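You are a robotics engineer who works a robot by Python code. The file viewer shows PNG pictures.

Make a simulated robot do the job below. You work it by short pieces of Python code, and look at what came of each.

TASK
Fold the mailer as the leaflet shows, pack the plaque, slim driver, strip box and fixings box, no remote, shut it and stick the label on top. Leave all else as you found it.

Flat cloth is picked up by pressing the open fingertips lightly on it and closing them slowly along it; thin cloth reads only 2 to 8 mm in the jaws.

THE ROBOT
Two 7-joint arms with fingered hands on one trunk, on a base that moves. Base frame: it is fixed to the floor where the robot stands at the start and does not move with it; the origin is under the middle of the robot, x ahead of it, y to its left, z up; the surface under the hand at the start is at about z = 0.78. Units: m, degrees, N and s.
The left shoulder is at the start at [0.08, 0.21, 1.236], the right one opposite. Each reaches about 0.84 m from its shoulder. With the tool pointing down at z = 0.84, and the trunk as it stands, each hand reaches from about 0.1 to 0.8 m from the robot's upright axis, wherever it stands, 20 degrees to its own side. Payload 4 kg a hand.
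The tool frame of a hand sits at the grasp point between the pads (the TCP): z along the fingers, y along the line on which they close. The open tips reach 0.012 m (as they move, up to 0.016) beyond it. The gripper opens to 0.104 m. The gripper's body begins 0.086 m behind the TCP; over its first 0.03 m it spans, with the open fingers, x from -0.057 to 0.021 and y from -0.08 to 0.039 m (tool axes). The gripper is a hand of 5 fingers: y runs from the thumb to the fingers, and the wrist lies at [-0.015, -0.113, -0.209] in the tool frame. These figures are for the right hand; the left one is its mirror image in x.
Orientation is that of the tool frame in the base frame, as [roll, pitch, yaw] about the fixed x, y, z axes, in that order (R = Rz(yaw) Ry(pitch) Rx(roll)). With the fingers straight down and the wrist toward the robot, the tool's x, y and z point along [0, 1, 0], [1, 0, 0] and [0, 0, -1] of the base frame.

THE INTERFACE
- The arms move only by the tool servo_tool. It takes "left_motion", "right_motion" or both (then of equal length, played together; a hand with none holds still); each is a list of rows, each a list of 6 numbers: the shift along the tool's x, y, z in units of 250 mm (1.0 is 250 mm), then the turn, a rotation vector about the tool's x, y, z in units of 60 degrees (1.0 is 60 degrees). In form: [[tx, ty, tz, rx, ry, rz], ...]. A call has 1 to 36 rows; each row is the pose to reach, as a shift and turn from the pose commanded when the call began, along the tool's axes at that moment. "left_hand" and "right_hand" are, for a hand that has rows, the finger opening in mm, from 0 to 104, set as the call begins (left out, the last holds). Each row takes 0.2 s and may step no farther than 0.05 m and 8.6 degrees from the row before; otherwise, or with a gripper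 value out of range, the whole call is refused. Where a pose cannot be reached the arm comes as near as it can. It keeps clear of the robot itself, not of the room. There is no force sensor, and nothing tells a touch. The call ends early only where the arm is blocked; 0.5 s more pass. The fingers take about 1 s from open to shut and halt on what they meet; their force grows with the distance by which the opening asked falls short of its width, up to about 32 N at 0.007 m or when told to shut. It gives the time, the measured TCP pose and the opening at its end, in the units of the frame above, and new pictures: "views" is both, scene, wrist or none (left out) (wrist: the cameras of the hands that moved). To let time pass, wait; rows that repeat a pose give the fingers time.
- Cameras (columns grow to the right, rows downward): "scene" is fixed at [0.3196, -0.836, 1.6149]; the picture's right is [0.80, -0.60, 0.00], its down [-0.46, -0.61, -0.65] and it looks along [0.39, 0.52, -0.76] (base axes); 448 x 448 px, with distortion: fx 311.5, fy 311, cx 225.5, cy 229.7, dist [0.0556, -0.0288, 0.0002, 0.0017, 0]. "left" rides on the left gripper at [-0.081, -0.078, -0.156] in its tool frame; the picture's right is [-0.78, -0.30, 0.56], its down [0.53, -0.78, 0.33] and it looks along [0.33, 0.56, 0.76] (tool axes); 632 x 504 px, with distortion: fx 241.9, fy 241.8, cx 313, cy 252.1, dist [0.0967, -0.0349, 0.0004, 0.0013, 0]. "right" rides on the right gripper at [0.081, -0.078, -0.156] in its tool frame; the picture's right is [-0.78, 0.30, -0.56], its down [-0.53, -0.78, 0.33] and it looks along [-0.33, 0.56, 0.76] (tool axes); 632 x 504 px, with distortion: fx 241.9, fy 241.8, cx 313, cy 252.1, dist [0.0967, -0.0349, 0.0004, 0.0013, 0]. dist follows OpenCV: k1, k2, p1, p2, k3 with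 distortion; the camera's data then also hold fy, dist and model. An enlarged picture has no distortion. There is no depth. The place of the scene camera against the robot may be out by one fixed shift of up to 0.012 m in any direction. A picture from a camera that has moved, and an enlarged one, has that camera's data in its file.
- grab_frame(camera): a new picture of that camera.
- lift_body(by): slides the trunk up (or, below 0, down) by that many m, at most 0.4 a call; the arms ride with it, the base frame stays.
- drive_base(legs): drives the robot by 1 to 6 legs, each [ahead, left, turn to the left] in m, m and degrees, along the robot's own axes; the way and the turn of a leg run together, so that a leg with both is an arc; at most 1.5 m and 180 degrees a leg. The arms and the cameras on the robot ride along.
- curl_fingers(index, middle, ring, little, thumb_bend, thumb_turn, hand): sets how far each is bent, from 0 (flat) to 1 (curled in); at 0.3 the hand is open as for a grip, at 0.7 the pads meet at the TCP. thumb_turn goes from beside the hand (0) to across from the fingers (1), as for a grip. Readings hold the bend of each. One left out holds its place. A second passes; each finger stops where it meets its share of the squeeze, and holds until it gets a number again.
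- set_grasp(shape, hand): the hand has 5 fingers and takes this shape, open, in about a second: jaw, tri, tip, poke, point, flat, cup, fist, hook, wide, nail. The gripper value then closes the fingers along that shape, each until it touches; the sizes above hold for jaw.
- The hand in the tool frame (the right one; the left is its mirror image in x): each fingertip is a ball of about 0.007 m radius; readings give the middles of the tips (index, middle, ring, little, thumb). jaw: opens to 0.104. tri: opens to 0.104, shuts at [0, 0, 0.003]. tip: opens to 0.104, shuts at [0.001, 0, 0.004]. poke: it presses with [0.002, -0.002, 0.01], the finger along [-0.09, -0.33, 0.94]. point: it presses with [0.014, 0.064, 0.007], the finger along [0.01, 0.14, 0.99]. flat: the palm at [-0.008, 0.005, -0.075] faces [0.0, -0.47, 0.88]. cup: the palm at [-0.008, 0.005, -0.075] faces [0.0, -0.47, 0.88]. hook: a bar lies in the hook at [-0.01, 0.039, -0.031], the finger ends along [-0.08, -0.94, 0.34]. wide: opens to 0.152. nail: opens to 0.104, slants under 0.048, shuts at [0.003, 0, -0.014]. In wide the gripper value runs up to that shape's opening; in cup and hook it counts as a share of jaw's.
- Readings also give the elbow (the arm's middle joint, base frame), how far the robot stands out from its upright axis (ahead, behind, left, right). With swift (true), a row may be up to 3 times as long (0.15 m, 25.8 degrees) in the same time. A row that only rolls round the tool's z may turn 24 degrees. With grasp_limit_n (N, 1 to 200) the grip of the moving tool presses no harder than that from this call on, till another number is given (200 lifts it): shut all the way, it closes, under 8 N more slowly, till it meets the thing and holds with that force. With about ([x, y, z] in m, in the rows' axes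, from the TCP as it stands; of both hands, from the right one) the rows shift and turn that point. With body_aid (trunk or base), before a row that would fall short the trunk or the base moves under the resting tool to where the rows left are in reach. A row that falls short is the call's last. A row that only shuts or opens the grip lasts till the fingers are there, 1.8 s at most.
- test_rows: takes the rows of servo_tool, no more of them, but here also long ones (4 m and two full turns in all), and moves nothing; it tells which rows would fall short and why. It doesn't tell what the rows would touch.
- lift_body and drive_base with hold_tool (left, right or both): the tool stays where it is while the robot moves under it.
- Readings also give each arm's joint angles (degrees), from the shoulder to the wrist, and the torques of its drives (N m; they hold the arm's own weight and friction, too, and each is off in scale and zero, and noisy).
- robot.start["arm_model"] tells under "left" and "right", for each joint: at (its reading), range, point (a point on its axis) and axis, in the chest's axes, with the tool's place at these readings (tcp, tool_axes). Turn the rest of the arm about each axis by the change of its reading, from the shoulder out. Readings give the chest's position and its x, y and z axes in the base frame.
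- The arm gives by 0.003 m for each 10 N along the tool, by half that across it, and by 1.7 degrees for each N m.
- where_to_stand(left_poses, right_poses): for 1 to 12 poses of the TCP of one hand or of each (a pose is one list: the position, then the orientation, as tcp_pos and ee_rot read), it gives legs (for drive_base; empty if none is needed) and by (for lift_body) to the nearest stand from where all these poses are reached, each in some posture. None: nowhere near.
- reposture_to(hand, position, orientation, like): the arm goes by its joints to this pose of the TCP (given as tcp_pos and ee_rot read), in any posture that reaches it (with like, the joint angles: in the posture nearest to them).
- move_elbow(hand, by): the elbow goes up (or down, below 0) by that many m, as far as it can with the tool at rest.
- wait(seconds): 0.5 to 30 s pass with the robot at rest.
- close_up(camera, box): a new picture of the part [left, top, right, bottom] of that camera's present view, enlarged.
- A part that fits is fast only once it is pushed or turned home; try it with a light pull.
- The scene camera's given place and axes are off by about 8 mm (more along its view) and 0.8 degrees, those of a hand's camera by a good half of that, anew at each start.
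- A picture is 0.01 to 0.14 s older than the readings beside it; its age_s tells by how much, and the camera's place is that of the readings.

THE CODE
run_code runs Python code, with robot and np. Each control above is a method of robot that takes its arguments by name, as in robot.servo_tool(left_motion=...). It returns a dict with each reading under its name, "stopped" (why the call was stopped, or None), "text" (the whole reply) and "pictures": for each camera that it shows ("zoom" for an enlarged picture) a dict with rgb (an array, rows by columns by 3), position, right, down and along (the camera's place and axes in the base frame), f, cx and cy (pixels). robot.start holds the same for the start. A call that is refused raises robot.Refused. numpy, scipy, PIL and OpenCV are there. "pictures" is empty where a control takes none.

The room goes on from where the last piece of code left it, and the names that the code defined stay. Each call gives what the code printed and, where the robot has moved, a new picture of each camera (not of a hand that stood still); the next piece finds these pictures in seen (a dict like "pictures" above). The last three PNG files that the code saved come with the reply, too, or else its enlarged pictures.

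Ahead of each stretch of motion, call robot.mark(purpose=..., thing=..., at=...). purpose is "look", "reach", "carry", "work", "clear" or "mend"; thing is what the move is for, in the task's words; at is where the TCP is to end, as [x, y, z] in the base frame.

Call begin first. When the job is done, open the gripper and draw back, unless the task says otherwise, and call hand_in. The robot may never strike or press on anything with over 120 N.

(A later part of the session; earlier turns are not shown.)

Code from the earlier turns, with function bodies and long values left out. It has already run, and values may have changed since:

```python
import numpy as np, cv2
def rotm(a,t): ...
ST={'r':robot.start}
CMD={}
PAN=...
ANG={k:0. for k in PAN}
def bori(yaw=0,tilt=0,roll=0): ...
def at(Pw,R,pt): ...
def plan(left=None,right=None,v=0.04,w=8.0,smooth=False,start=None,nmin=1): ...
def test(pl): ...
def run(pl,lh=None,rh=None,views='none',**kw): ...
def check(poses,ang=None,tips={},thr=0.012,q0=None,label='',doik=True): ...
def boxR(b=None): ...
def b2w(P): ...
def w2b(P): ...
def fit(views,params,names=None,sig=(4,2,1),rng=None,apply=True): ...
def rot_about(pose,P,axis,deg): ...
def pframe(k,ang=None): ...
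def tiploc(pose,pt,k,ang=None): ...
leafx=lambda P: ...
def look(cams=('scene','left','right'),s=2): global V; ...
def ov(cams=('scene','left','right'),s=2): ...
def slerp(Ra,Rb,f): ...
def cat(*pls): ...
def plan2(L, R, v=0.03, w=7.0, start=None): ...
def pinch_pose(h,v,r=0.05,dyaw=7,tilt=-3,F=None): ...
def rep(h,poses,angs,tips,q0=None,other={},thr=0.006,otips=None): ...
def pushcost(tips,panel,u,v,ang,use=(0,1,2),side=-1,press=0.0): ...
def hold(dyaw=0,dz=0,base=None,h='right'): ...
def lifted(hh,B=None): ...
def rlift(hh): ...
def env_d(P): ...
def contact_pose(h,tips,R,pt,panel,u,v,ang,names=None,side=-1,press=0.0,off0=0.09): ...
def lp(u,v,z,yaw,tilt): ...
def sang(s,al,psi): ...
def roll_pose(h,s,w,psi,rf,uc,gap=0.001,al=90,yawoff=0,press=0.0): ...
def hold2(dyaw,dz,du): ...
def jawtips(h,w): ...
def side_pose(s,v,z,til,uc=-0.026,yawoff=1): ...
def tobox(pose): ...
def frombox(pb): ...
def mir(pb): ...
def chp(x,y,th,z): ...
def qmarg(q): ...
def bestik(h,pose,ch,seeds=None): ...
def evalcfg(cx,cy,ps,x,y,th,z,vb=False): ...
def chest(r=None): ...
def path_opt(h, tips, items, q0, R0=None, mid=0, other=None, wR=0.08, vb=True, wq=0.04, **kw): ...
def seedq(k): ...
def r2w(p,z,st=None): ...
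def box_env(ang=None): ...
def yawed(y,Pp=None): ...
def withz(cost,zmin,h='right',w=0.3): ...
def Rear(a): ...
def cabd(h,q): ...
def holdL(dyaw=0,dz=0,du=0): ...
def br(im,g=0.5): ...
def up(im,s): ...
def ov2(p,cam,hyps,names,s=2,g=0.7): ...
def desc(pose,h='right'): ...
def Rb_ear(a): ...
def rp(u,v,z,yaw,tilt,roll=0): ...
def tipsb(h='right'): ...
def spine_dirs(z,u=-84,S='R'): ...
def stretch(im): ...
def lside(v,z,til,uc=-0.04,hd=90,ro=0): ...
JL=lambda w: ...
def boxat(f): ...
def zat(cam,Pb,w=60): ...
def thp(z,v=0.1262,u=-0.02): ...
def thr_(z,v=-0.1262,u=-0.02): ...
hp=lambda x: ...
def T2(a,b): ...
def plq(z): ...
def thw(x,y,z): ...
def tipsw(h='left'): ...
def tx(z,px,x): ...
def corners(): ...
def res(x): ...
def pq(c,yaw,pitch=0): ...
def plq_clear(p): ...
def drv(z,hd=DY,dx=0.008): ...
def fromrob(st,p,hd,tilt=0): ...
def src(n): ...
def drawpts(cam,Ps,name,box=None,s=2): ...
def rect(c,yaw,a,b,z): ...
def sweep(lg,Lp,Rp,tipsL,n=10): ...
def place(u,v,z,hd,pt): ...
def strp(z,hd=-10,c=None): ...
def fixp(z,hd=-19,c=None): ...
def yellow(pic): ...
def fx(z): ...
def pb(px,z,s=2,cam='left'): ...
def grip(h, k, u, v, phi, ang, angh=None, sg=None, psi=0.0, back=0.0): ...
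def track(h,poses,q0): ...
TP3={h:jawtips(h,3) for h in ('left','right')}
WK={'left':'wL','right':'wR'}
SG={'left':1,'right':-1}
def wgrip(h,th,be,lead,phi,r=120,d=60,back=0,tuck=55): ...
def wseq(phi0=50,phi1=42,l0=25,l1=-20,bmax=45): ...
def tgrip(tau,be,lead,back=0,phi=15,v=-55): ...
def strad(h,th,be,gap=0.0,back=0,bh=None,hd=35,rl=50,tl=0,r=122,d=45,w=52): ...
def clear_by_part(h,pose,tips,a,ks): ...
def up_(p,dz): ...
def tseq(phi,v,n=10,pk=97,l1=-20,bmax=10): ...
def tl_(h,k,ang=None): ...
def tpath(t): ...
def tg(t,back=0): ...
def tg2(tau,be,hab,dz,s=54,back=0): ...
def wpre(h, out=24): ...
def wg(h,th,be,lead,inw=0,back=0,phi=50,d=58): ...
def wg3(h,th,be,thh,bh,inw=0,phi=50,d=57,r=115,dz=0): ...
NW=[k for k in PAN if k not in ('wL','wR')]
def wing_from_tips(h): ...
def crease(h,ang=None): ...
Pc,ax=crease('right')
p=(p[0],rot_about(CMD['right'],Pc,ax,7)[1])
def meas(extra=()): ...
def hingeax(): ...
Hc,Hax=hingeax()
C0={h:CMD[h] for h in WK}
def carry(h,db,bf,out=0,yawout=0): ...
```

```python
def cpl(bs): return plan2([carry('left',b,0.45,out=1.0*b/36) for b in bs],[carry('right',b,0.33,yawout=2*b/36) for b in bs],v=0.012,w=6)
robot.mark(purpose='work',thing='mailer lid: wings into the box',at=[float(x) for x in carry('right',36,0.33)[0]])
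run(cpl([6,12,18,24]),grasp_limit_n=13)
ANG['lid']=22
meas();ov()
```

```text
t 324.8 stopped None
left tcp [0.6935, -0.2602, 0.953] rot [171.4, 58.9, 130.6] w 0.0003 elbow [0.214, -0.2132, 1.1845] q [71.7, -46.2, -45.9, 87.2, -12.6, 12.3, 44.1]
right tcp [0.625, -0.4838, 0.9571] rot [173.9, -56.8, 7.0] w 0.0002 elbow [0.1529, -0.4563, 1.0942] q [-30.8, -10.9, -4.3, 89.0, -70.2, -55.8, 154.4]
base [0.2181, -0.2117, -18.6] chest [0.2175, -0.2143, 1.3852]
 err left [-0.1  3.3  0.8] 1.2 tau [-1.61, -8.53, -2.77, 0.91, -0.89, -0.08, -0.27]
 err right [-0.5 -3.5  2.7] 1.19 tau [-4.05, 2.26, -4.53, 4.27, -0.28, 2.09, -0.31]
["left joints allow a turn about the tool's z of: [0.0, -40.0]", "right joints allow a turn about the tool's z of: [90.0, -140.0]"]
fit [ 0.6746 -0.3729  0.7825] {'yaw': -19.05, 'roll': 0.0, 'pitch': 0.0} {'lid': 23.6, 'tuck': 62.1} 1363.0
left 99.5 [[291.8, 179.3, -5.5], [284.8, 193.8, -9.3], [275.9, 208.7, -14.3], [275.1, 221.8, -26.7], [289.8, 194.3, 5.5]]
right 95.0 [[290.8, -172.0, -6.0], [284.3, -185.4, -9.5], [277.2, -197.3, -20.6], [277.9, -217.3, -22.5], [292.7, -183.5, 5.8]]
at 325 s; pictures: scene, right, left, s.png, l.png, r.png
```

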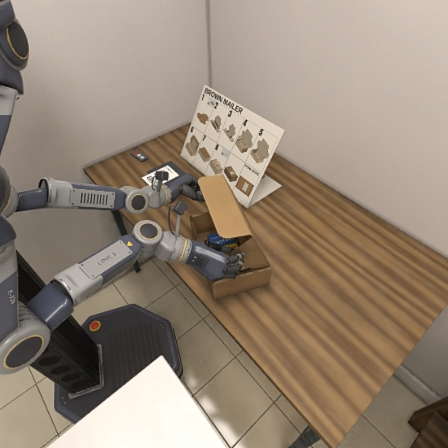

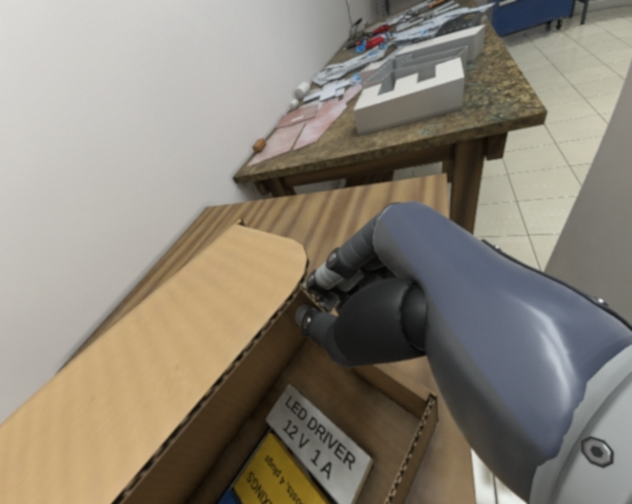

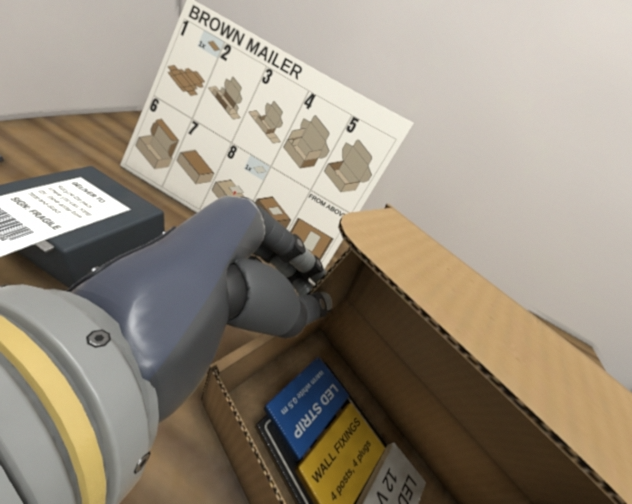

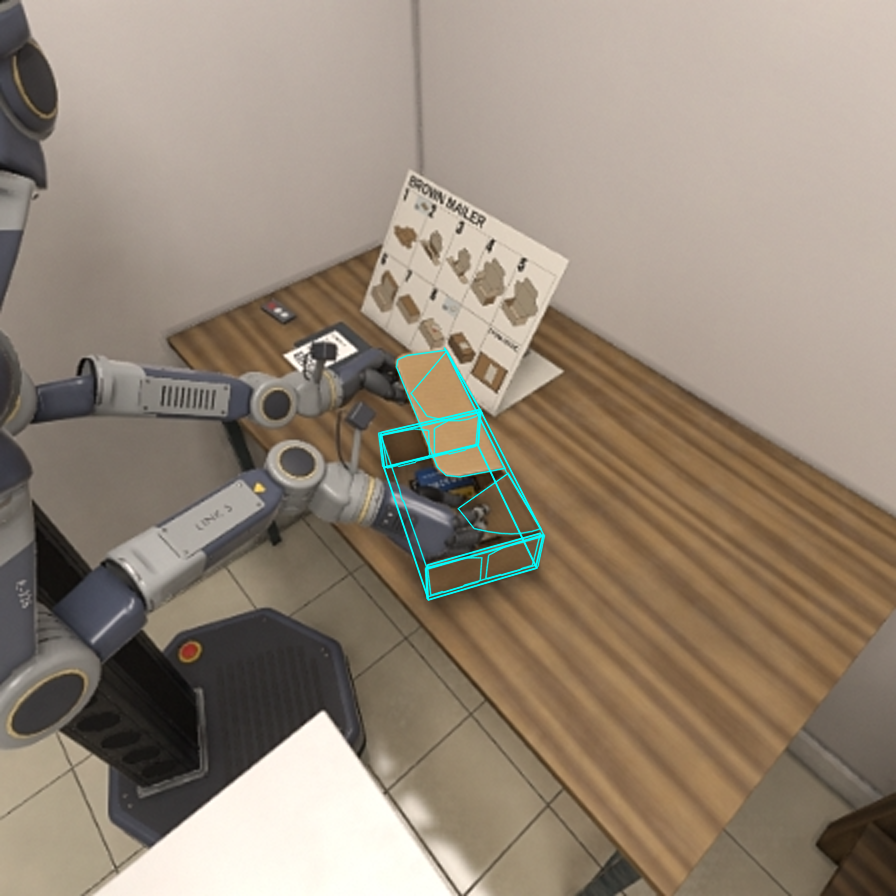

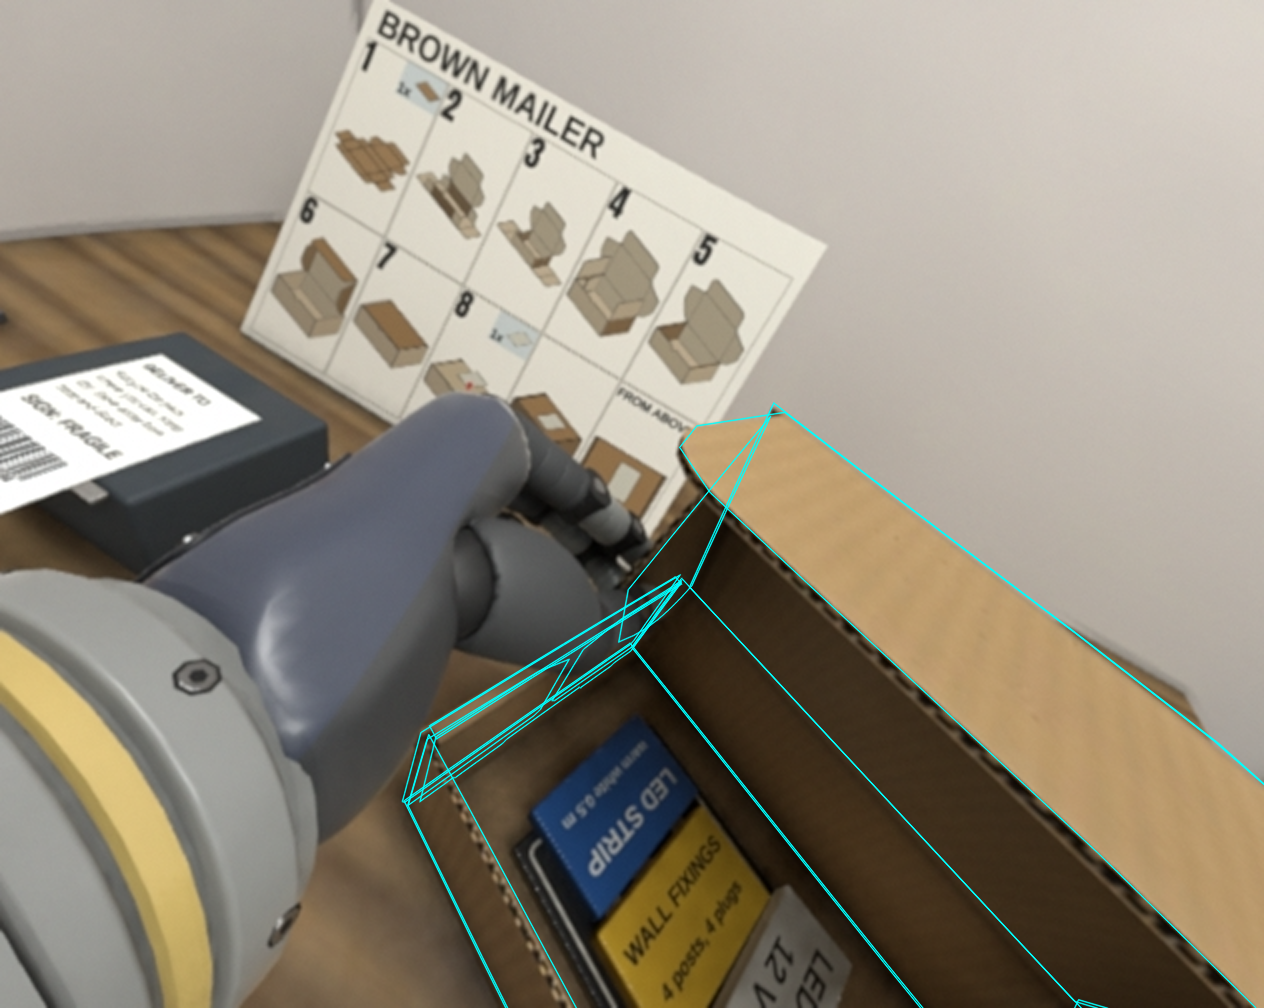

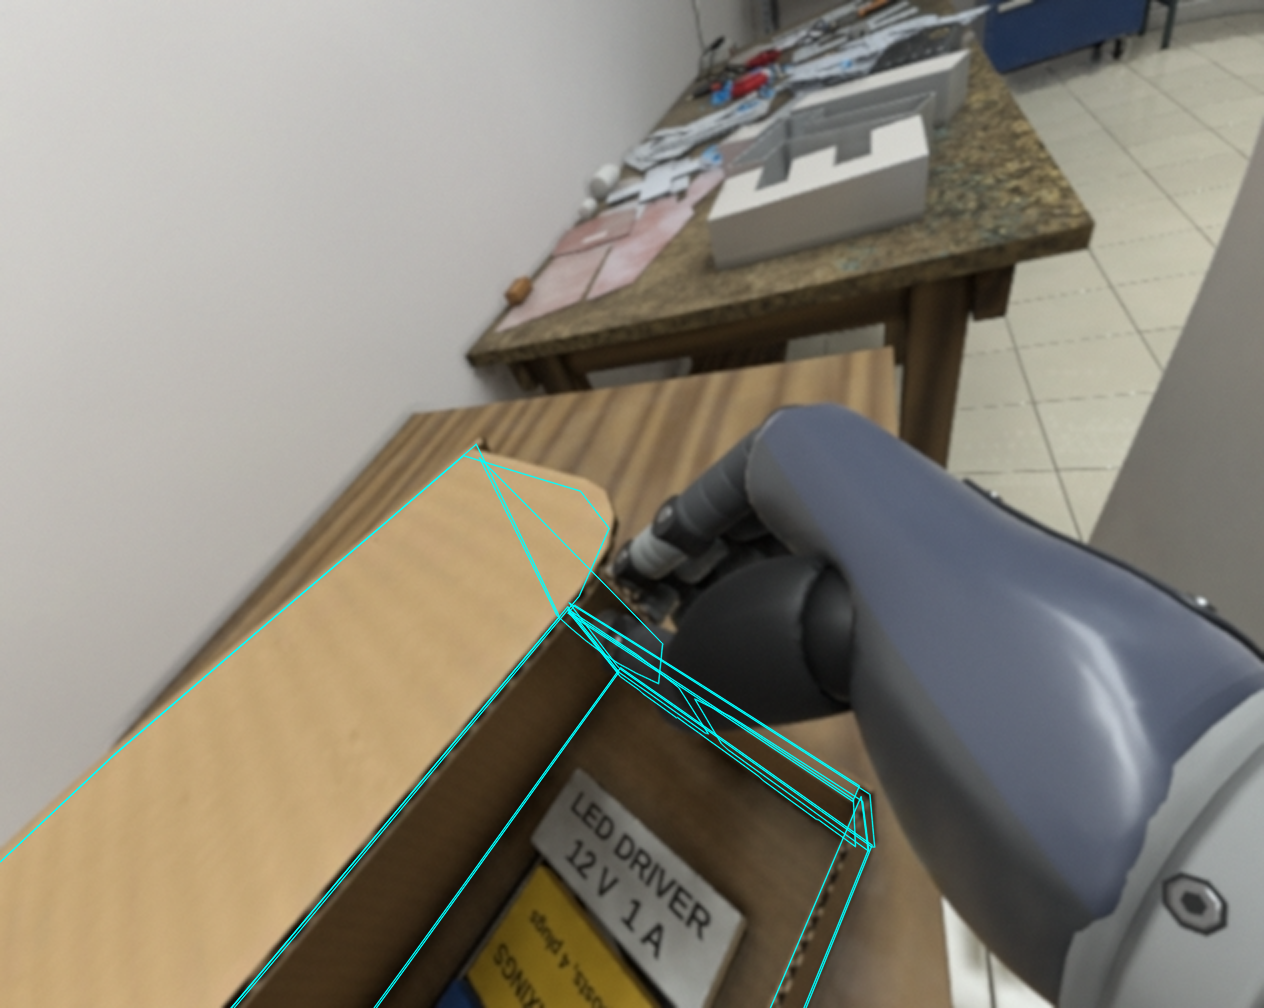

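```python
def carry2(h,b,out,deep=0):
    p=carry(h,b,{'left':0.45,'right':0.33}[h],out=out,yawout={'left':0,'right':2*b/36}[h])
    Rk,tk=pframe(WK[h],dict(lid=b,wL=90,wR=90))
    return (p[0]-SG[h]*Rk[:,1]*deep/1e3,p[1])
pl=plan2([carry2('left',29,5,2),carry2('left',34,9,3),carry2('left',37.5,13,3)],[carry2('right',29,1),carry2('right',34,4),carry2('right',37.5,8.5)],v=0.011,w=6)
t=test(pl)
if t['text'].startswith('every'):
    run(pl)
    ANG['lid']=36
    meas();ov();
```

```text
every row is in reach
left fingertips at the last pose, as now bent (base frame): [[0.697, -0.245, 0.932], [0.688, -0.24, 0.919], [0.68, -0.234, 0.905], [0.67, -0.22, 0.896], [0.682, -0.254, 0.925]]
right fingertips at the last pose, as now bent (base frame): [[0.616, -0.488, 0.932], [0.605, -0.486, 0.919], [0.595, -0.494, 0.907], [0.577, -0.489, 0.898], [0.61, -0.473, 0.928]]
t 326.4 stopped None
left tcp [0.6864, -0.2457, 0.9286] rot [165.2, 63.6, 124.8] w 0.0003 elbow [0.2184, -0.1961, 1.1753] q [70.8, -42.3, -40.1, 78.8, -26.8, 24.7, 62.5]
right tcp [0.6073, -0.4853, 0.9323] rot [169.8, -60.5, 11.6] w 0.0001 elbow [0.1349, -0.4604, 1.0986] q [-32.0, -13.9, -4.1, 83.2, -81.5, -53.6, 169.1]
base [0.2181, -0.2117, -18.7] chest [0.2184, -0.2135, 1.3852]
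 err left [1.8 1.7 0.4] 0.78 tau [-1.68, -7.0, -2.74, 3.42, -0.75, 0.97, -0.08]
 err right [ 0.5 -2.3  2.7] 0.69 tau [-2.02, 0.39, -2.4, 2.62, -0.05, 0.88, -0.36]
["left joints allow a turn about the tool's z of: [0.0, -170.0]", "right joints allow a turn about the tool's z of: [100.0, -150.0]"]
fit [ 0.6779 -0.3737  0.7825] {'yaw': -19.76, 'roll': 0.0, 'pitch': 0.0} {'lid': 37.7, 'tuck': 61.9} 1004.4
left 90.5 [[293.2, 174.8, -6.0], [288.6, 192.3, -8.7], [282.1, 209.0, -11.3], [283.5, 223.9, -21.4], [293.2, 190.6, 6.2]]
right 87.5 [[290.7, -174.8, -6.4], [287.6, -187.4, -8.0], [281.6, -200.4, -18.9], [285.8, -220.1, -18.7], [293.9, -183.8, 6.4]]
at 326 s; pictures: scene, right, left, s.png, l.png, r.png
```

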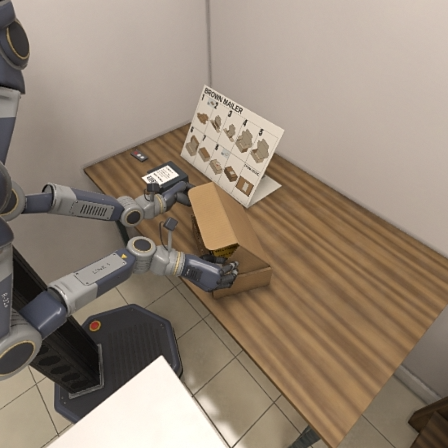

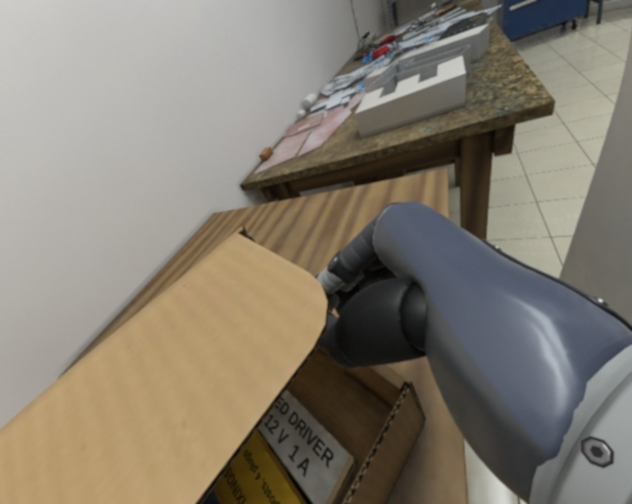

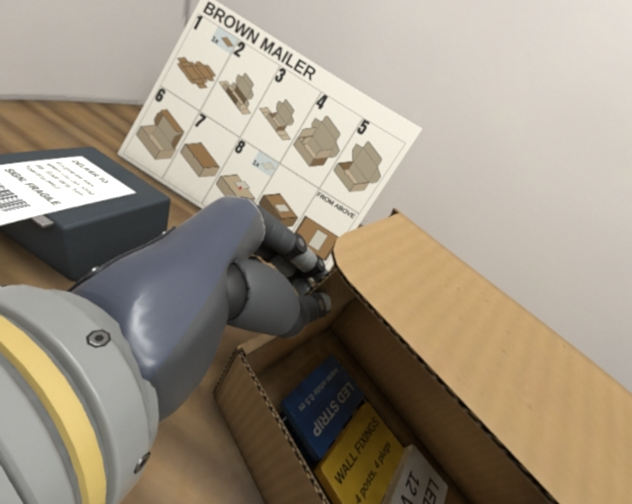

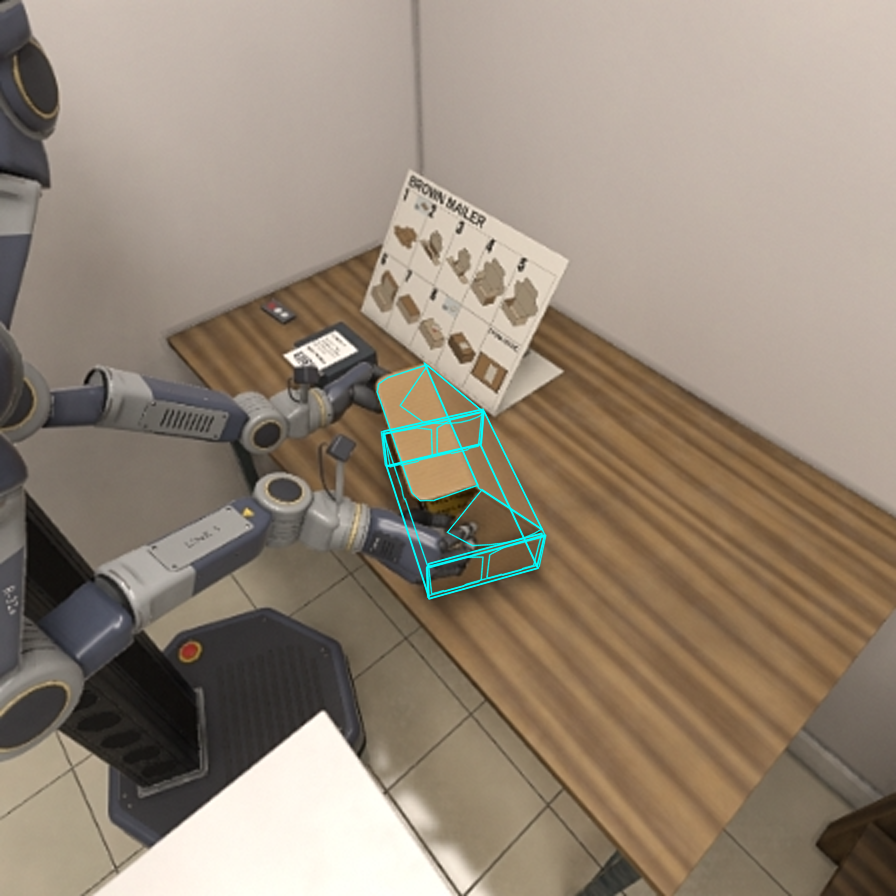

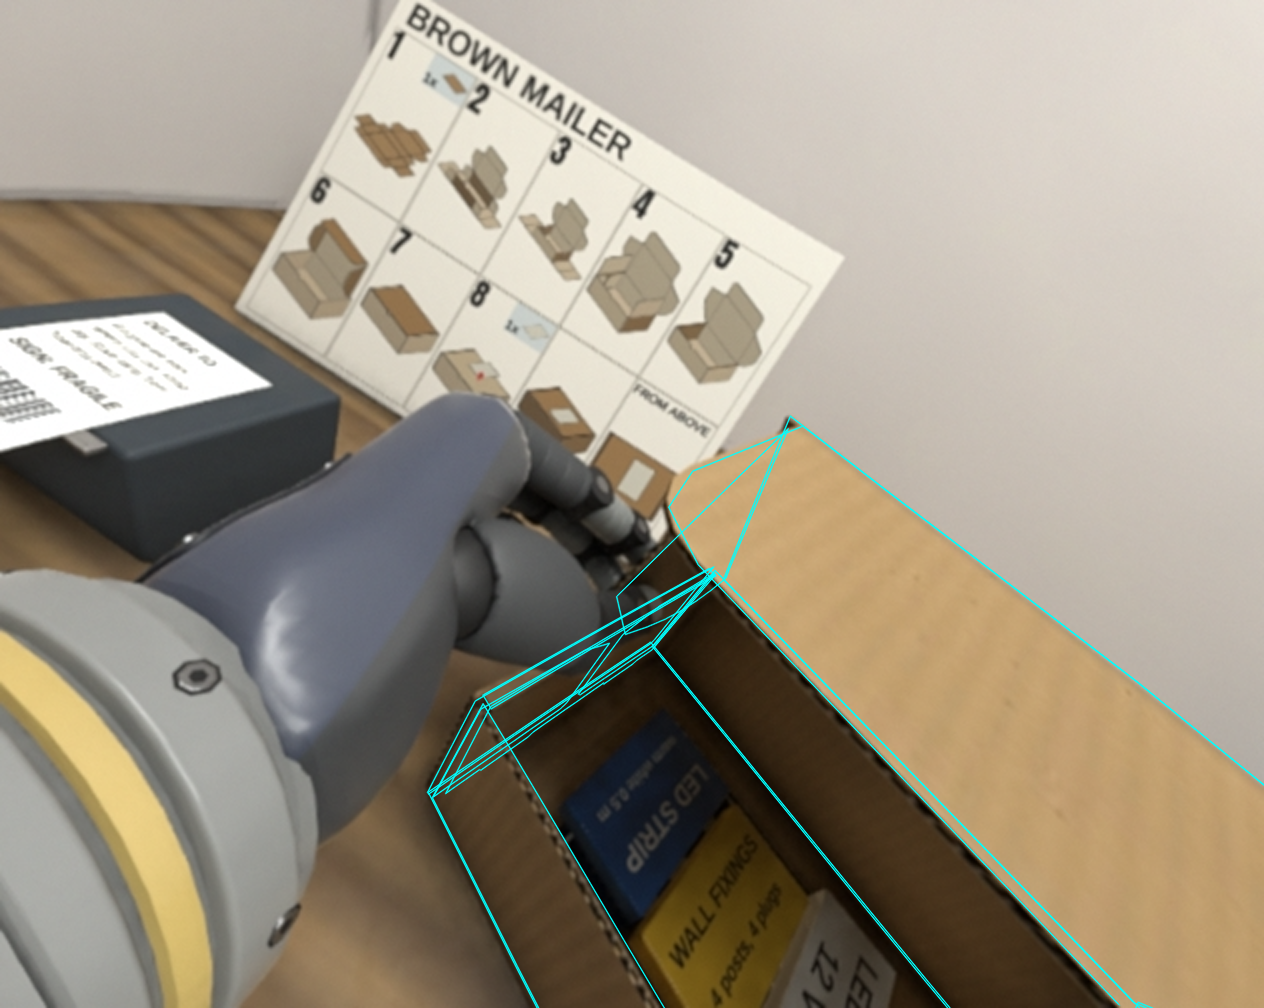

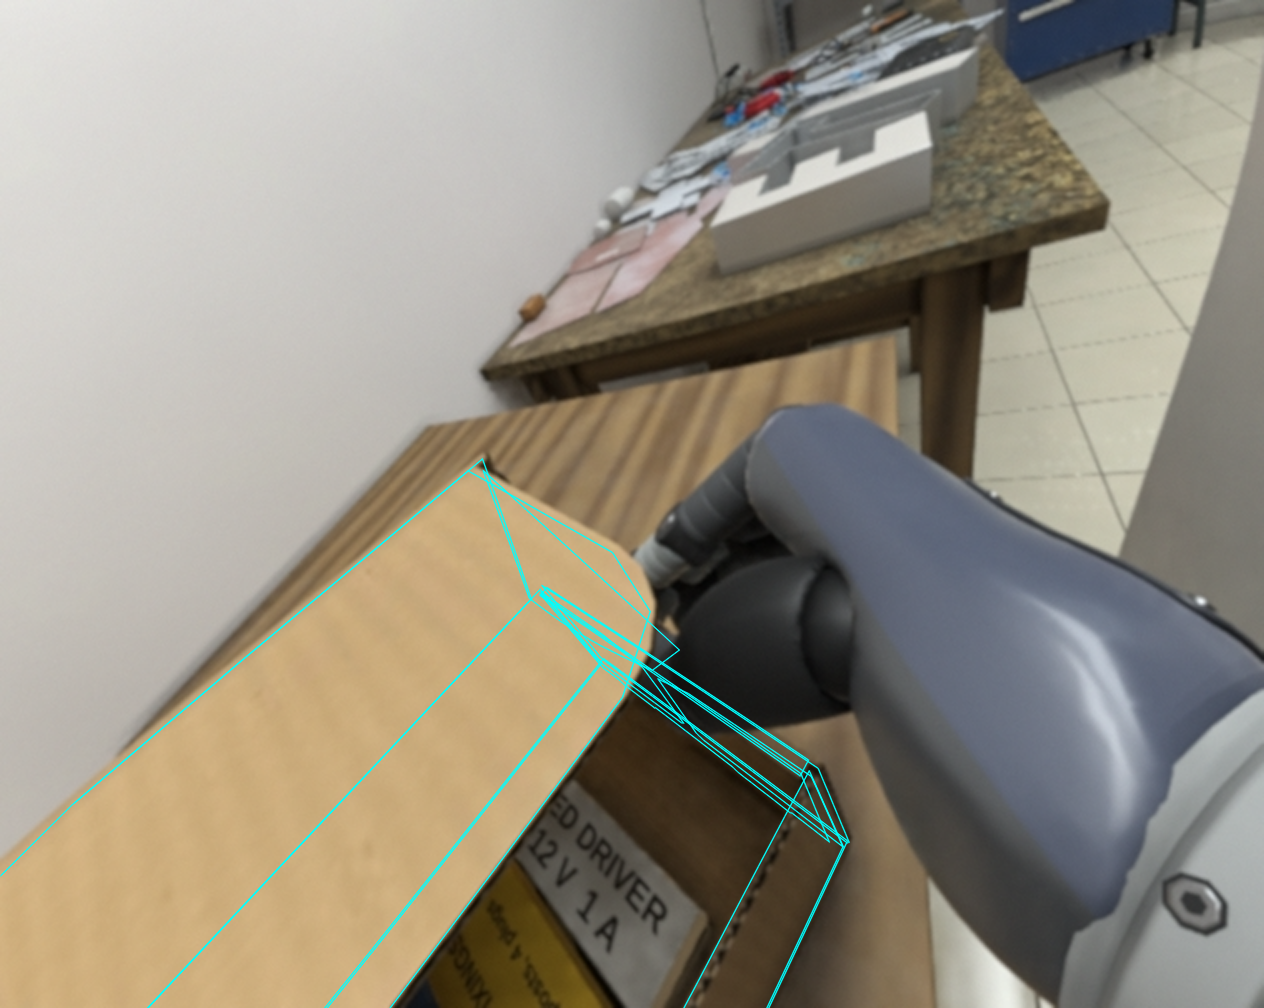

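```python
fit([(V[c],c) for c in V],['x','y','yaw','lid','tuck','F'],names=NW,apply=True)
ANG.update(wL=89,wR=88.5)
def touch(h,R,tips,k,u,v,ang=None,gap=0.0,use=(0,1,2,4),ref=None):
    # outer face of panel k; ref (tool point) is put over (u,v), nearest tip 'gap' mm off the face
    Rk,tk=pframe(k,ang);ref=np.array(tips[use[0]] if ref is None else ref)
    p=at(tk+Rk@np.array([u,v,0])/1e3,R,ref)
    n=max(tiploc(p,np.array(tips[i]),k,ang)[2] for i in use)
    return (p[0]-Rk[:,2]*(n+6.8+gap)/1e3,R)
T26={h:jawtips(h,26) for h in WK}
RP_=bori(70,0,15)
def presser(be,gap=0,r=95,v=-35): return touch('right',RP_,T26['right'],'lid',174.8+r,v,dict(lid=be),gap,ref=[0.003,0,0.003])
c=CMD['right']
W1=(c[0]+boxR()@np.array([-0.042,-0.018,0.008]),c[1])
W2=(b2w([-0.075,-0.185,0.215]),slerp(c[1],RP_,0.35))
W3=(b2w([0.0,-0.125,0.262]),slerp(c[1],RP_,0.8))
W4=presser(ANG['lid'],22)
pl=plan(right=[W1+(0.022,),W2,W3,W4+(0.03,)],v=0.04,smooth=True)
print(len(pl['right']))
TL_={'left':np.array(ST['r']['left_fingertips']),'right':T26['right']}
Q={}
for i,p_ in enumerate(pl['right']):
    Q=check({'right':p_},None,TL_,0.015,Q,str(i));print('    cab',cabd('right',Q['right']))
for b in (38,50,65,90): Q=check({'right':presser(b)},dict(lid=b,tuck=62 if b<60 else 100),TL_,0.012,Q,str(b))
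t=test(cat(pl,{'right':[presser(b) for b in (38,50,65,78,90)]}))
```

```text
fit [ 0.6755 -0.3728  0.7825] {'yaw': -19.46, 'roll': 0.0, 'pitch': 0.0} {'lid': 37.3, 'tuck': 61.6, 'F': 91.7} 1004.3
21
0 r q[-32, -18, -5, 86, -82, -55, 170] el[0.12, -0.47, 1.11]; r.th1-wR 2
    cab 0.118
1 r q[-32, -22, -6, 89, -83, -55, 171] el[0.1, -0.47, 1.11]; r.th1-wR 12
    cab 0.121
2 r q[-36, -26, -1, 92, -85, -49, 169] el[0.08, -0.48, 1.12]
    cab 0.12
3 r q[-39, -30, 5, 96, -86, -40, 166] el[0.07, -0.49, 1.14]
    cab 0.121
4 r q[-41, -34, 12, 100, -86, -31, 163] el[0.05, -0.51, 1.15]
    cab 0.103
5 r q[-45, -38, 19, 103, -84, -22, 159] el[0.04, -0.52, 1.16]
    cab 0.082
6 r q[-49, -41, 26, 105, -81, -13, 154] el[0.04, -0.54, 1.17]
    cab 0.068
7 r q[-57, -45, 33, 106, -74, -8, 149] el[0.04, -0.57, 1.19]
    cab 0.064
8 r q[-66, -50, 38, 107, -70, -5, 147] el[0.05, -0.61, 1.21]
    cab 0.068
9 r q[-75, -56, 43, 107, -66, -3, 147] el[0.07, -0.64, 1.23]
    cab 0.08
10 r q[-84, -61, 48, 106, -64, 0, 148] el[0.1, -0.68, 1.25]
    cab 0.096
11 r q[-92, -66, 52, 105, -62, 3, 148] el[0.13, -0.7, 1.27]
    cab 0.117
12 r q[-97, -66, 58, 102, -72, 12, 157] el[0.15, -0.71, 1.27]
    cab 0.141
13 r q[-102, -66, 64, 99, -73, 20, 157] el[0.18, -0.71, 1.27]
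    cab 0.165
14 r q[-107, -62, 74, 95, -79, 33, 157] el[0.2, -0.7, 1.25]
    cab 0.178
15 r q[-107, -50, 90, 91, -92, 52, 155] el[0.2, -0.67, 1.19] FAIL 0.045
    cab 0.133
16 r q[-107, -60, 83, 88, -82, 47, 153] el[0.2, -0.66, 1.19] FAIL 0.106
    cab 0.181
17 r q[-107, -60, 83, 84, -83, 50, 152] el[0.2, -0.65, 1.17] FAIL 0.165
    cab 0.175
18 r q[-107, -58, 83, 81, -85, 52, 151] el[0.2, -0.65, 1.17] FAIL 0.218
    cab 0.164
19 r q[-107, -56, 83, 77, -87, 53, 149] el[0.2, -0.64, 1.17] FAIL 0.272
    cab 0.147
20 r q[-107, -54, 83, 73, -90, 55, 148] el[0.2, -0.63, 1.16] FAIL 0.327
    cab 0.127
38 r q[-107, -50, 83, 73, -93, 56, 148] el[0.2, -0.62, 1.15] FAIL 0.304; r.th1-lid -1
50 r q[-107, -47, 83, 74, -96, 56, 146] el[0.2, -0.6, 1.14] FAIL 0.284; r.th1-lid -0
65 r q[-107, -42, 83, 73, -99, 57, 144] el[0.2, -0.59, 1.13] FAIL 0.264; r.th1-lid -1
90 r q[-107, -37, 83, 68, -102, 56, 139] el[0.2, -0.57, 1.11] FAIL 0.249; r.ring2-lid -0
every row is in reach
right fingertips at the last pose, as now bent (base frame): [[0.662, -0.401, 0.88], [0.671, -0.41, 0.879], [0.688, -0.415, 0.878], [0.698, -0.432, 0.884], [0.656, -0.415, 0.881]]
at 326 s; pictures: scene
```

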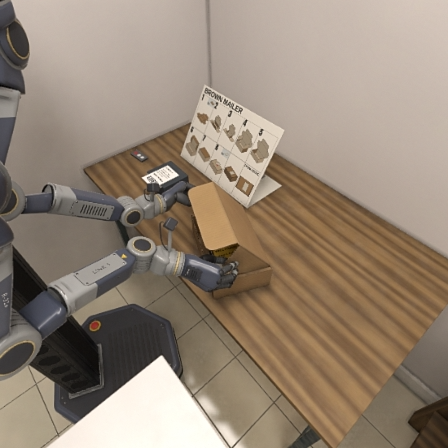

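```python
T50={h:jawtips(h,50) for h in WK}
RP_=bori(8,0,0)
def presser(be,gap=0,r=98,v=-30,R=None): return touch('right',RP_ if R is None else R,T50['right'],'lid',174.8+r,v,dict(lid=be),gap,use=(4,0,1))
W1=(c[0]+boxR()@np.array([-0.042,-0.018,0.008]),c[1])
W2=(b2w([-0.072,-0.19,0.22]),slerp(c[1],RP_,0.35))
W3=(b2w([0.015,-0.125,0.258]),slerp(c[1],RP_,0.8))
W4=presser(ANG['lid'],22)
pl=plan(right=[W1+(0.022,),W2,W3,W4+(0.03,)],v=0.04,smooth=True)
print(len(pl['right']))
TL_={'left':np.array(ST['r']['left_fingertips']),'right':T50['right']}
Q={}
for i,p_ in enumerate(pl['right']):
    Q=check({'left':CMD['left'],'right':p_},None,TL_,0.015,Q,str(i))
for b in (37.3,50,65,90): 
    Q=check({'right':presser(b)},dict(lid=b,tuck=62 if b<60 else 100),TL_,0.012,Q,str(b))
o=clear_by_part('right',presser(37.3),T50['right'],dict(lid=37.3),['lid','tuck']);print(sorted([(round(v),k) for k,v in o.items()])[:4])
t=test(cat(pl,{'right':[presser(b) for b in (38,50,65,78,90)]}))
check({'right':CMD['right']},None,TL_,0.02,doik=False)
```

```text
17
0 l q[70, -42, -40, 79, -27, 24, 63] el[0.22, -0.2, 1.17]; l.idx2-wL -5; r q[-32, -18, -5, 86, -82, -55, 170] el[0.12, -0.47, 1.11]; r.th1-wR 14; LR arm-wristj 67
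1 l q[70, -42, -40, 79, -27, 24, 63] el[0.22, -0.2, 1.17]; l.idx2-wL -5; r q[-32, -22, -6, 89, -83, -55, 171] el[0.1, -0.47, 1.11]; LR arm-wristj 69
2 l q[70, -42, -40, 79, -27, 24, 63] el[0.22, -0.2, 1.17]; l.idx2-wL -5; r q[-38, -25, 0, 94, -79, -53, 164] el[0.09, -0.49, 1.12]; LR arm-wristj 84
3 l q[70, -42, -40, 79, -27, 24, 63] el[0.22, -0.2, 1.17]; l.idx2-wL -5; r q[-41, -29, 6, 101, -73, -47, 152] el[0.07, -0.5, 1.13]; LR arm-wristj 109
4 l q[70, -42, -40, 79, -27, 24, 63] el[0.22, -0.2, 1.17]; l.idx2-wL -5; r q[-43, -33, 12, 108, -62, -42, 137] el[0.06, -0.51, 1.14]; LR arm-wristj 136
5 l q[70, -42, -40, 79, -27, 24, 63] el[0.22, -0.2, 1.17]; l.idx2-wL -5; r q[-48, -36, 20, 113, -49, -39, 121] el[0.06, -0.53, 1.15]; LR arm-wristj 161
6 l q[70, -42, -40, 79, -27, 24, 63] el[0.22, -0.2, 1.17]; l.idx2-wL -5; r q[-55, -38, 27, 116, -37, -41, 107] el[0.06, -0.55, 1.16]; LR arm-wristj 176
7 l q[70, -42, -40, 79, -27, 24, 63] el[0.22, -0.2, 1.17]; l.idx2-wL -5; r q[-65, -37, 36, 118, -25, -45, 94] el[0.08, -0.57, 1.16]; LR cam-cam 181
8 l q[70, -42, -40, 79, -27, 24, 63] el[0.22, -0.2, 1.17]; l.idx2-wL -5; r q[-76, -35, 47, 118, -14, -51, 81] el[0.11, -0.58, 1.15]; LR cam-cam 176
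9 l q[70, -42, -40, 79, -27, 24, 63] el[0.22, -0.2, 1.17]; l.idx2-wL -5; r q[-88, -31, 61, 116, -5, -57, 66] el[0.15, -0.58, 1.13]; LR cam-cam 171
10 l q[70, -42, -40, 79, -27, 24, 63] el[0.22, -0.2, 1.17]; l.idx2-wL -5; r q[-103, -25, 79, 113, 1, -63, 51] el[0.19, -0.56, 1.11]; LR cam-cam 168
11 l q[70, -42, -40, 79, -27, 24, 63] el[0.22, -0.2, 1.17]; l.idx2-wL -5; r q[-107, -33, 82, 110, 8, -67, 53] el[0.2, -0.53, 1.1] FAIL 0.066; LR cam-cam 165
12 l q[70, -42, -40, 79, -27, 24, 63] el[0.22, -0.2, 1.17]; l.idx2-wL -5; r q[-107, -35, 82, 107, 10, -70, 53] el[0.2, -0.53, 1.1] FAIL 0.125; LR cam-cam 160
13 l q[70, -42, -40, 79, -27, 24, 63] el[0.22, -0.2, 1.17]; l.idx2-wL -5; r q[-107, -35, 82, 104, 11, -73, 53] el[0.2, -0.53, 1.1] FAIL 0.178; LR cam-cam 153
14 l q[70, -42, -40, 79, -27, 24, 63] el[0.22, -0.2, 1.17]; l.idx2-wL -5; r q[-107, -34, 81, 101, 11, -76, 53] el[0.2, -0.53, 1.1] FAIL 0.229; LR cam-cam 144
15 l q[70, -42, -40, 79, -27, 24, 63] el[0.22, -0.2, 1.17]; l.idx2-wL -5; r q[-107, -33, 80, 98, 10, -79, 53] el[0.2, -0.52, 1.1] FAIL 0.279; LR cam-cam 137
16 l q[70, -42, -40, 79, -27, 24, 63] el[0.22, -0.2, 1.17]; l.idx2-wL -5; r q[-107, -30, 78, 95, 10, -82, 53] el[0.2, -0.51, 1.09] FAIL 0.330; LR cam-cam 135
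37.3 r q[-107, -30, 78, 93, 6, -71, 53] el[0.2, -0.51, 1.09] FAIL 0.273; r.th1-lid -0
50 r q[-107, -22, 78, 92, -2, -63, 46] el[0.2, -0.47, 1.09] FAIL 0.193; r.th1-lid -1
65 r q[-71, 31, 73, 77, -26, -51, -6] el[0.3, -0.31, 1.13]; r.th1-lid -0
90 r q[-74, 27, 75, 73, -25, -45, -3] el[0.29, -0.32, 1.12]; r.mid2-lid -0
[(0, (np.str_('th1'), 'lid')), (16, (np.str_('th0'), 'lid')), (26, (np.str_('th0'), 'tuck')), (27, (np.str_('th1'), 'tuck'))]
every row is in reach
right fingertips at the last pose, as now bent (base frame): [[0.695, -0.403, 0.876], [0.69, -0.415, 0.878], [0.694, -0.432, 0.881], [0.684, -0.447, 0.892], [0.679, -0.404, 0.878]]
 r.th1-wR 19; r.th0-tuck 17
at 326 s; pictures: scene
```

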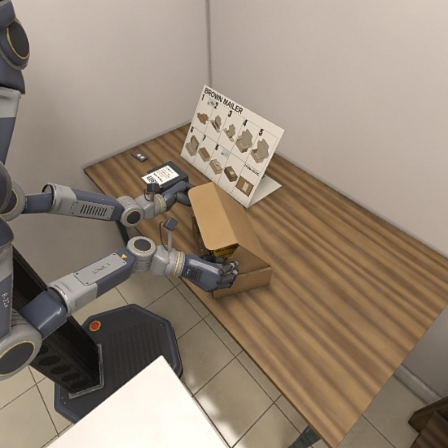

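```python
robot.mark(purpose='clear',thing='mailer lid: right wing',at=[float(x) for x in W1[0]])
run({'right':[CMD['right']]},rh=50)
robot.mark(purpose='reach',thing='mailer lid: back face',at=[float(x) for x in presser(ANG['lid'])[0]])
pl=plan(right=[W1+(0.022,),W2,W3,presser(ANG['lid'],14)+(0.03,)],v=0.04,smooth=True)
run(pl)
look();fit([(V[c],c) for c in V],['x','y','yaw','lid','tuck'],rng={'lid':10},apply=True);ov()
print(tl_('right','lid'),tl_('left','wL'))
```

```text
t 328.6 stopped None
left tcp [0.6852, -0.2481, 0.9288] rot [165.3, 63.6, 124.4] w 0.0007 elbow [0.2171, -0.1979, 1.1769] q [70.5, -42.3, -40.4, 79.0, -26.8, 24.3, 62.5]
right tcp [0.6068, -0.4839, 0.9293] rot [170.0, -59.8, 11.7] w 0.0496 elbow [0.1386, -0.4625, 1.0962] q [-32.0, -13.6, -4.1, 82.7, -81.1, -53.3, 168.6]
base [0.2181, -0.2117, -18.7] chest [0.2184, -0.2139, 1.3852]
 err right [-0.  -0.9 -0.3] 0.19 tau [-0.02, 1.76, -0.18, 4.71, -0.81, -0.3, -0.08]
["right joints allow a turn about the tool's z of: [90.0, -150.0]"]
t 333.2 stopped None
left tcp [0.6852, -0.248, 0.9284] rot [165.1, 63.7, 124.2] w 0.0008 elbow [0.2168, -0.1984, 1.1754] q [70.4, -42.3, -40.3, 79.1, -26.8, 24.4, 62.5]
right tcp [0.7447, -0.4221, 0.9635] rot [179.9, 0.4, 78.6] w 0.0496 elbow [0.3395, -0.3505, 1.1209] q [-50.7, 31.2, 44.8, 73.8, -22.4, -59.4, 0.8]
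base [0.2181, -0.2117, -18.7] chest [0.2185, -0.2142, 1.386]
 err right [3.2 0.9 0. ] 0.42 tau [-0.69, 7.58, -2.97, 5.06, 0.16, 1.19, 0.0]
["right joints allow a turn about the tool's z of: [100.0, -110.0]"]
fit [ 0.6737 -0.3794  0.7825] {'yaw': -20.95, 'roll': 0.0, 'pitch': 0.0} {'lid': 36.4, 'tuck': 61.3} 1214.0
[[234.2  -3.1 -71.2]
 [231.2 -20.1 -74.9]
 [234.  -36.9 -79.5]
 [240.2 -51.4 -90.5]
 [270.2 -20.3 -20.6]] [[292.5 182.2  -6.9]
 [287.4 196.  -10.2]
 [280.5 212.7 -12.2]
 [281.7 227.9 -21.8]
 [292.8 192.    5.7]]
at 333 s; pictures: scene, right, s.png, l.png, r.png
```

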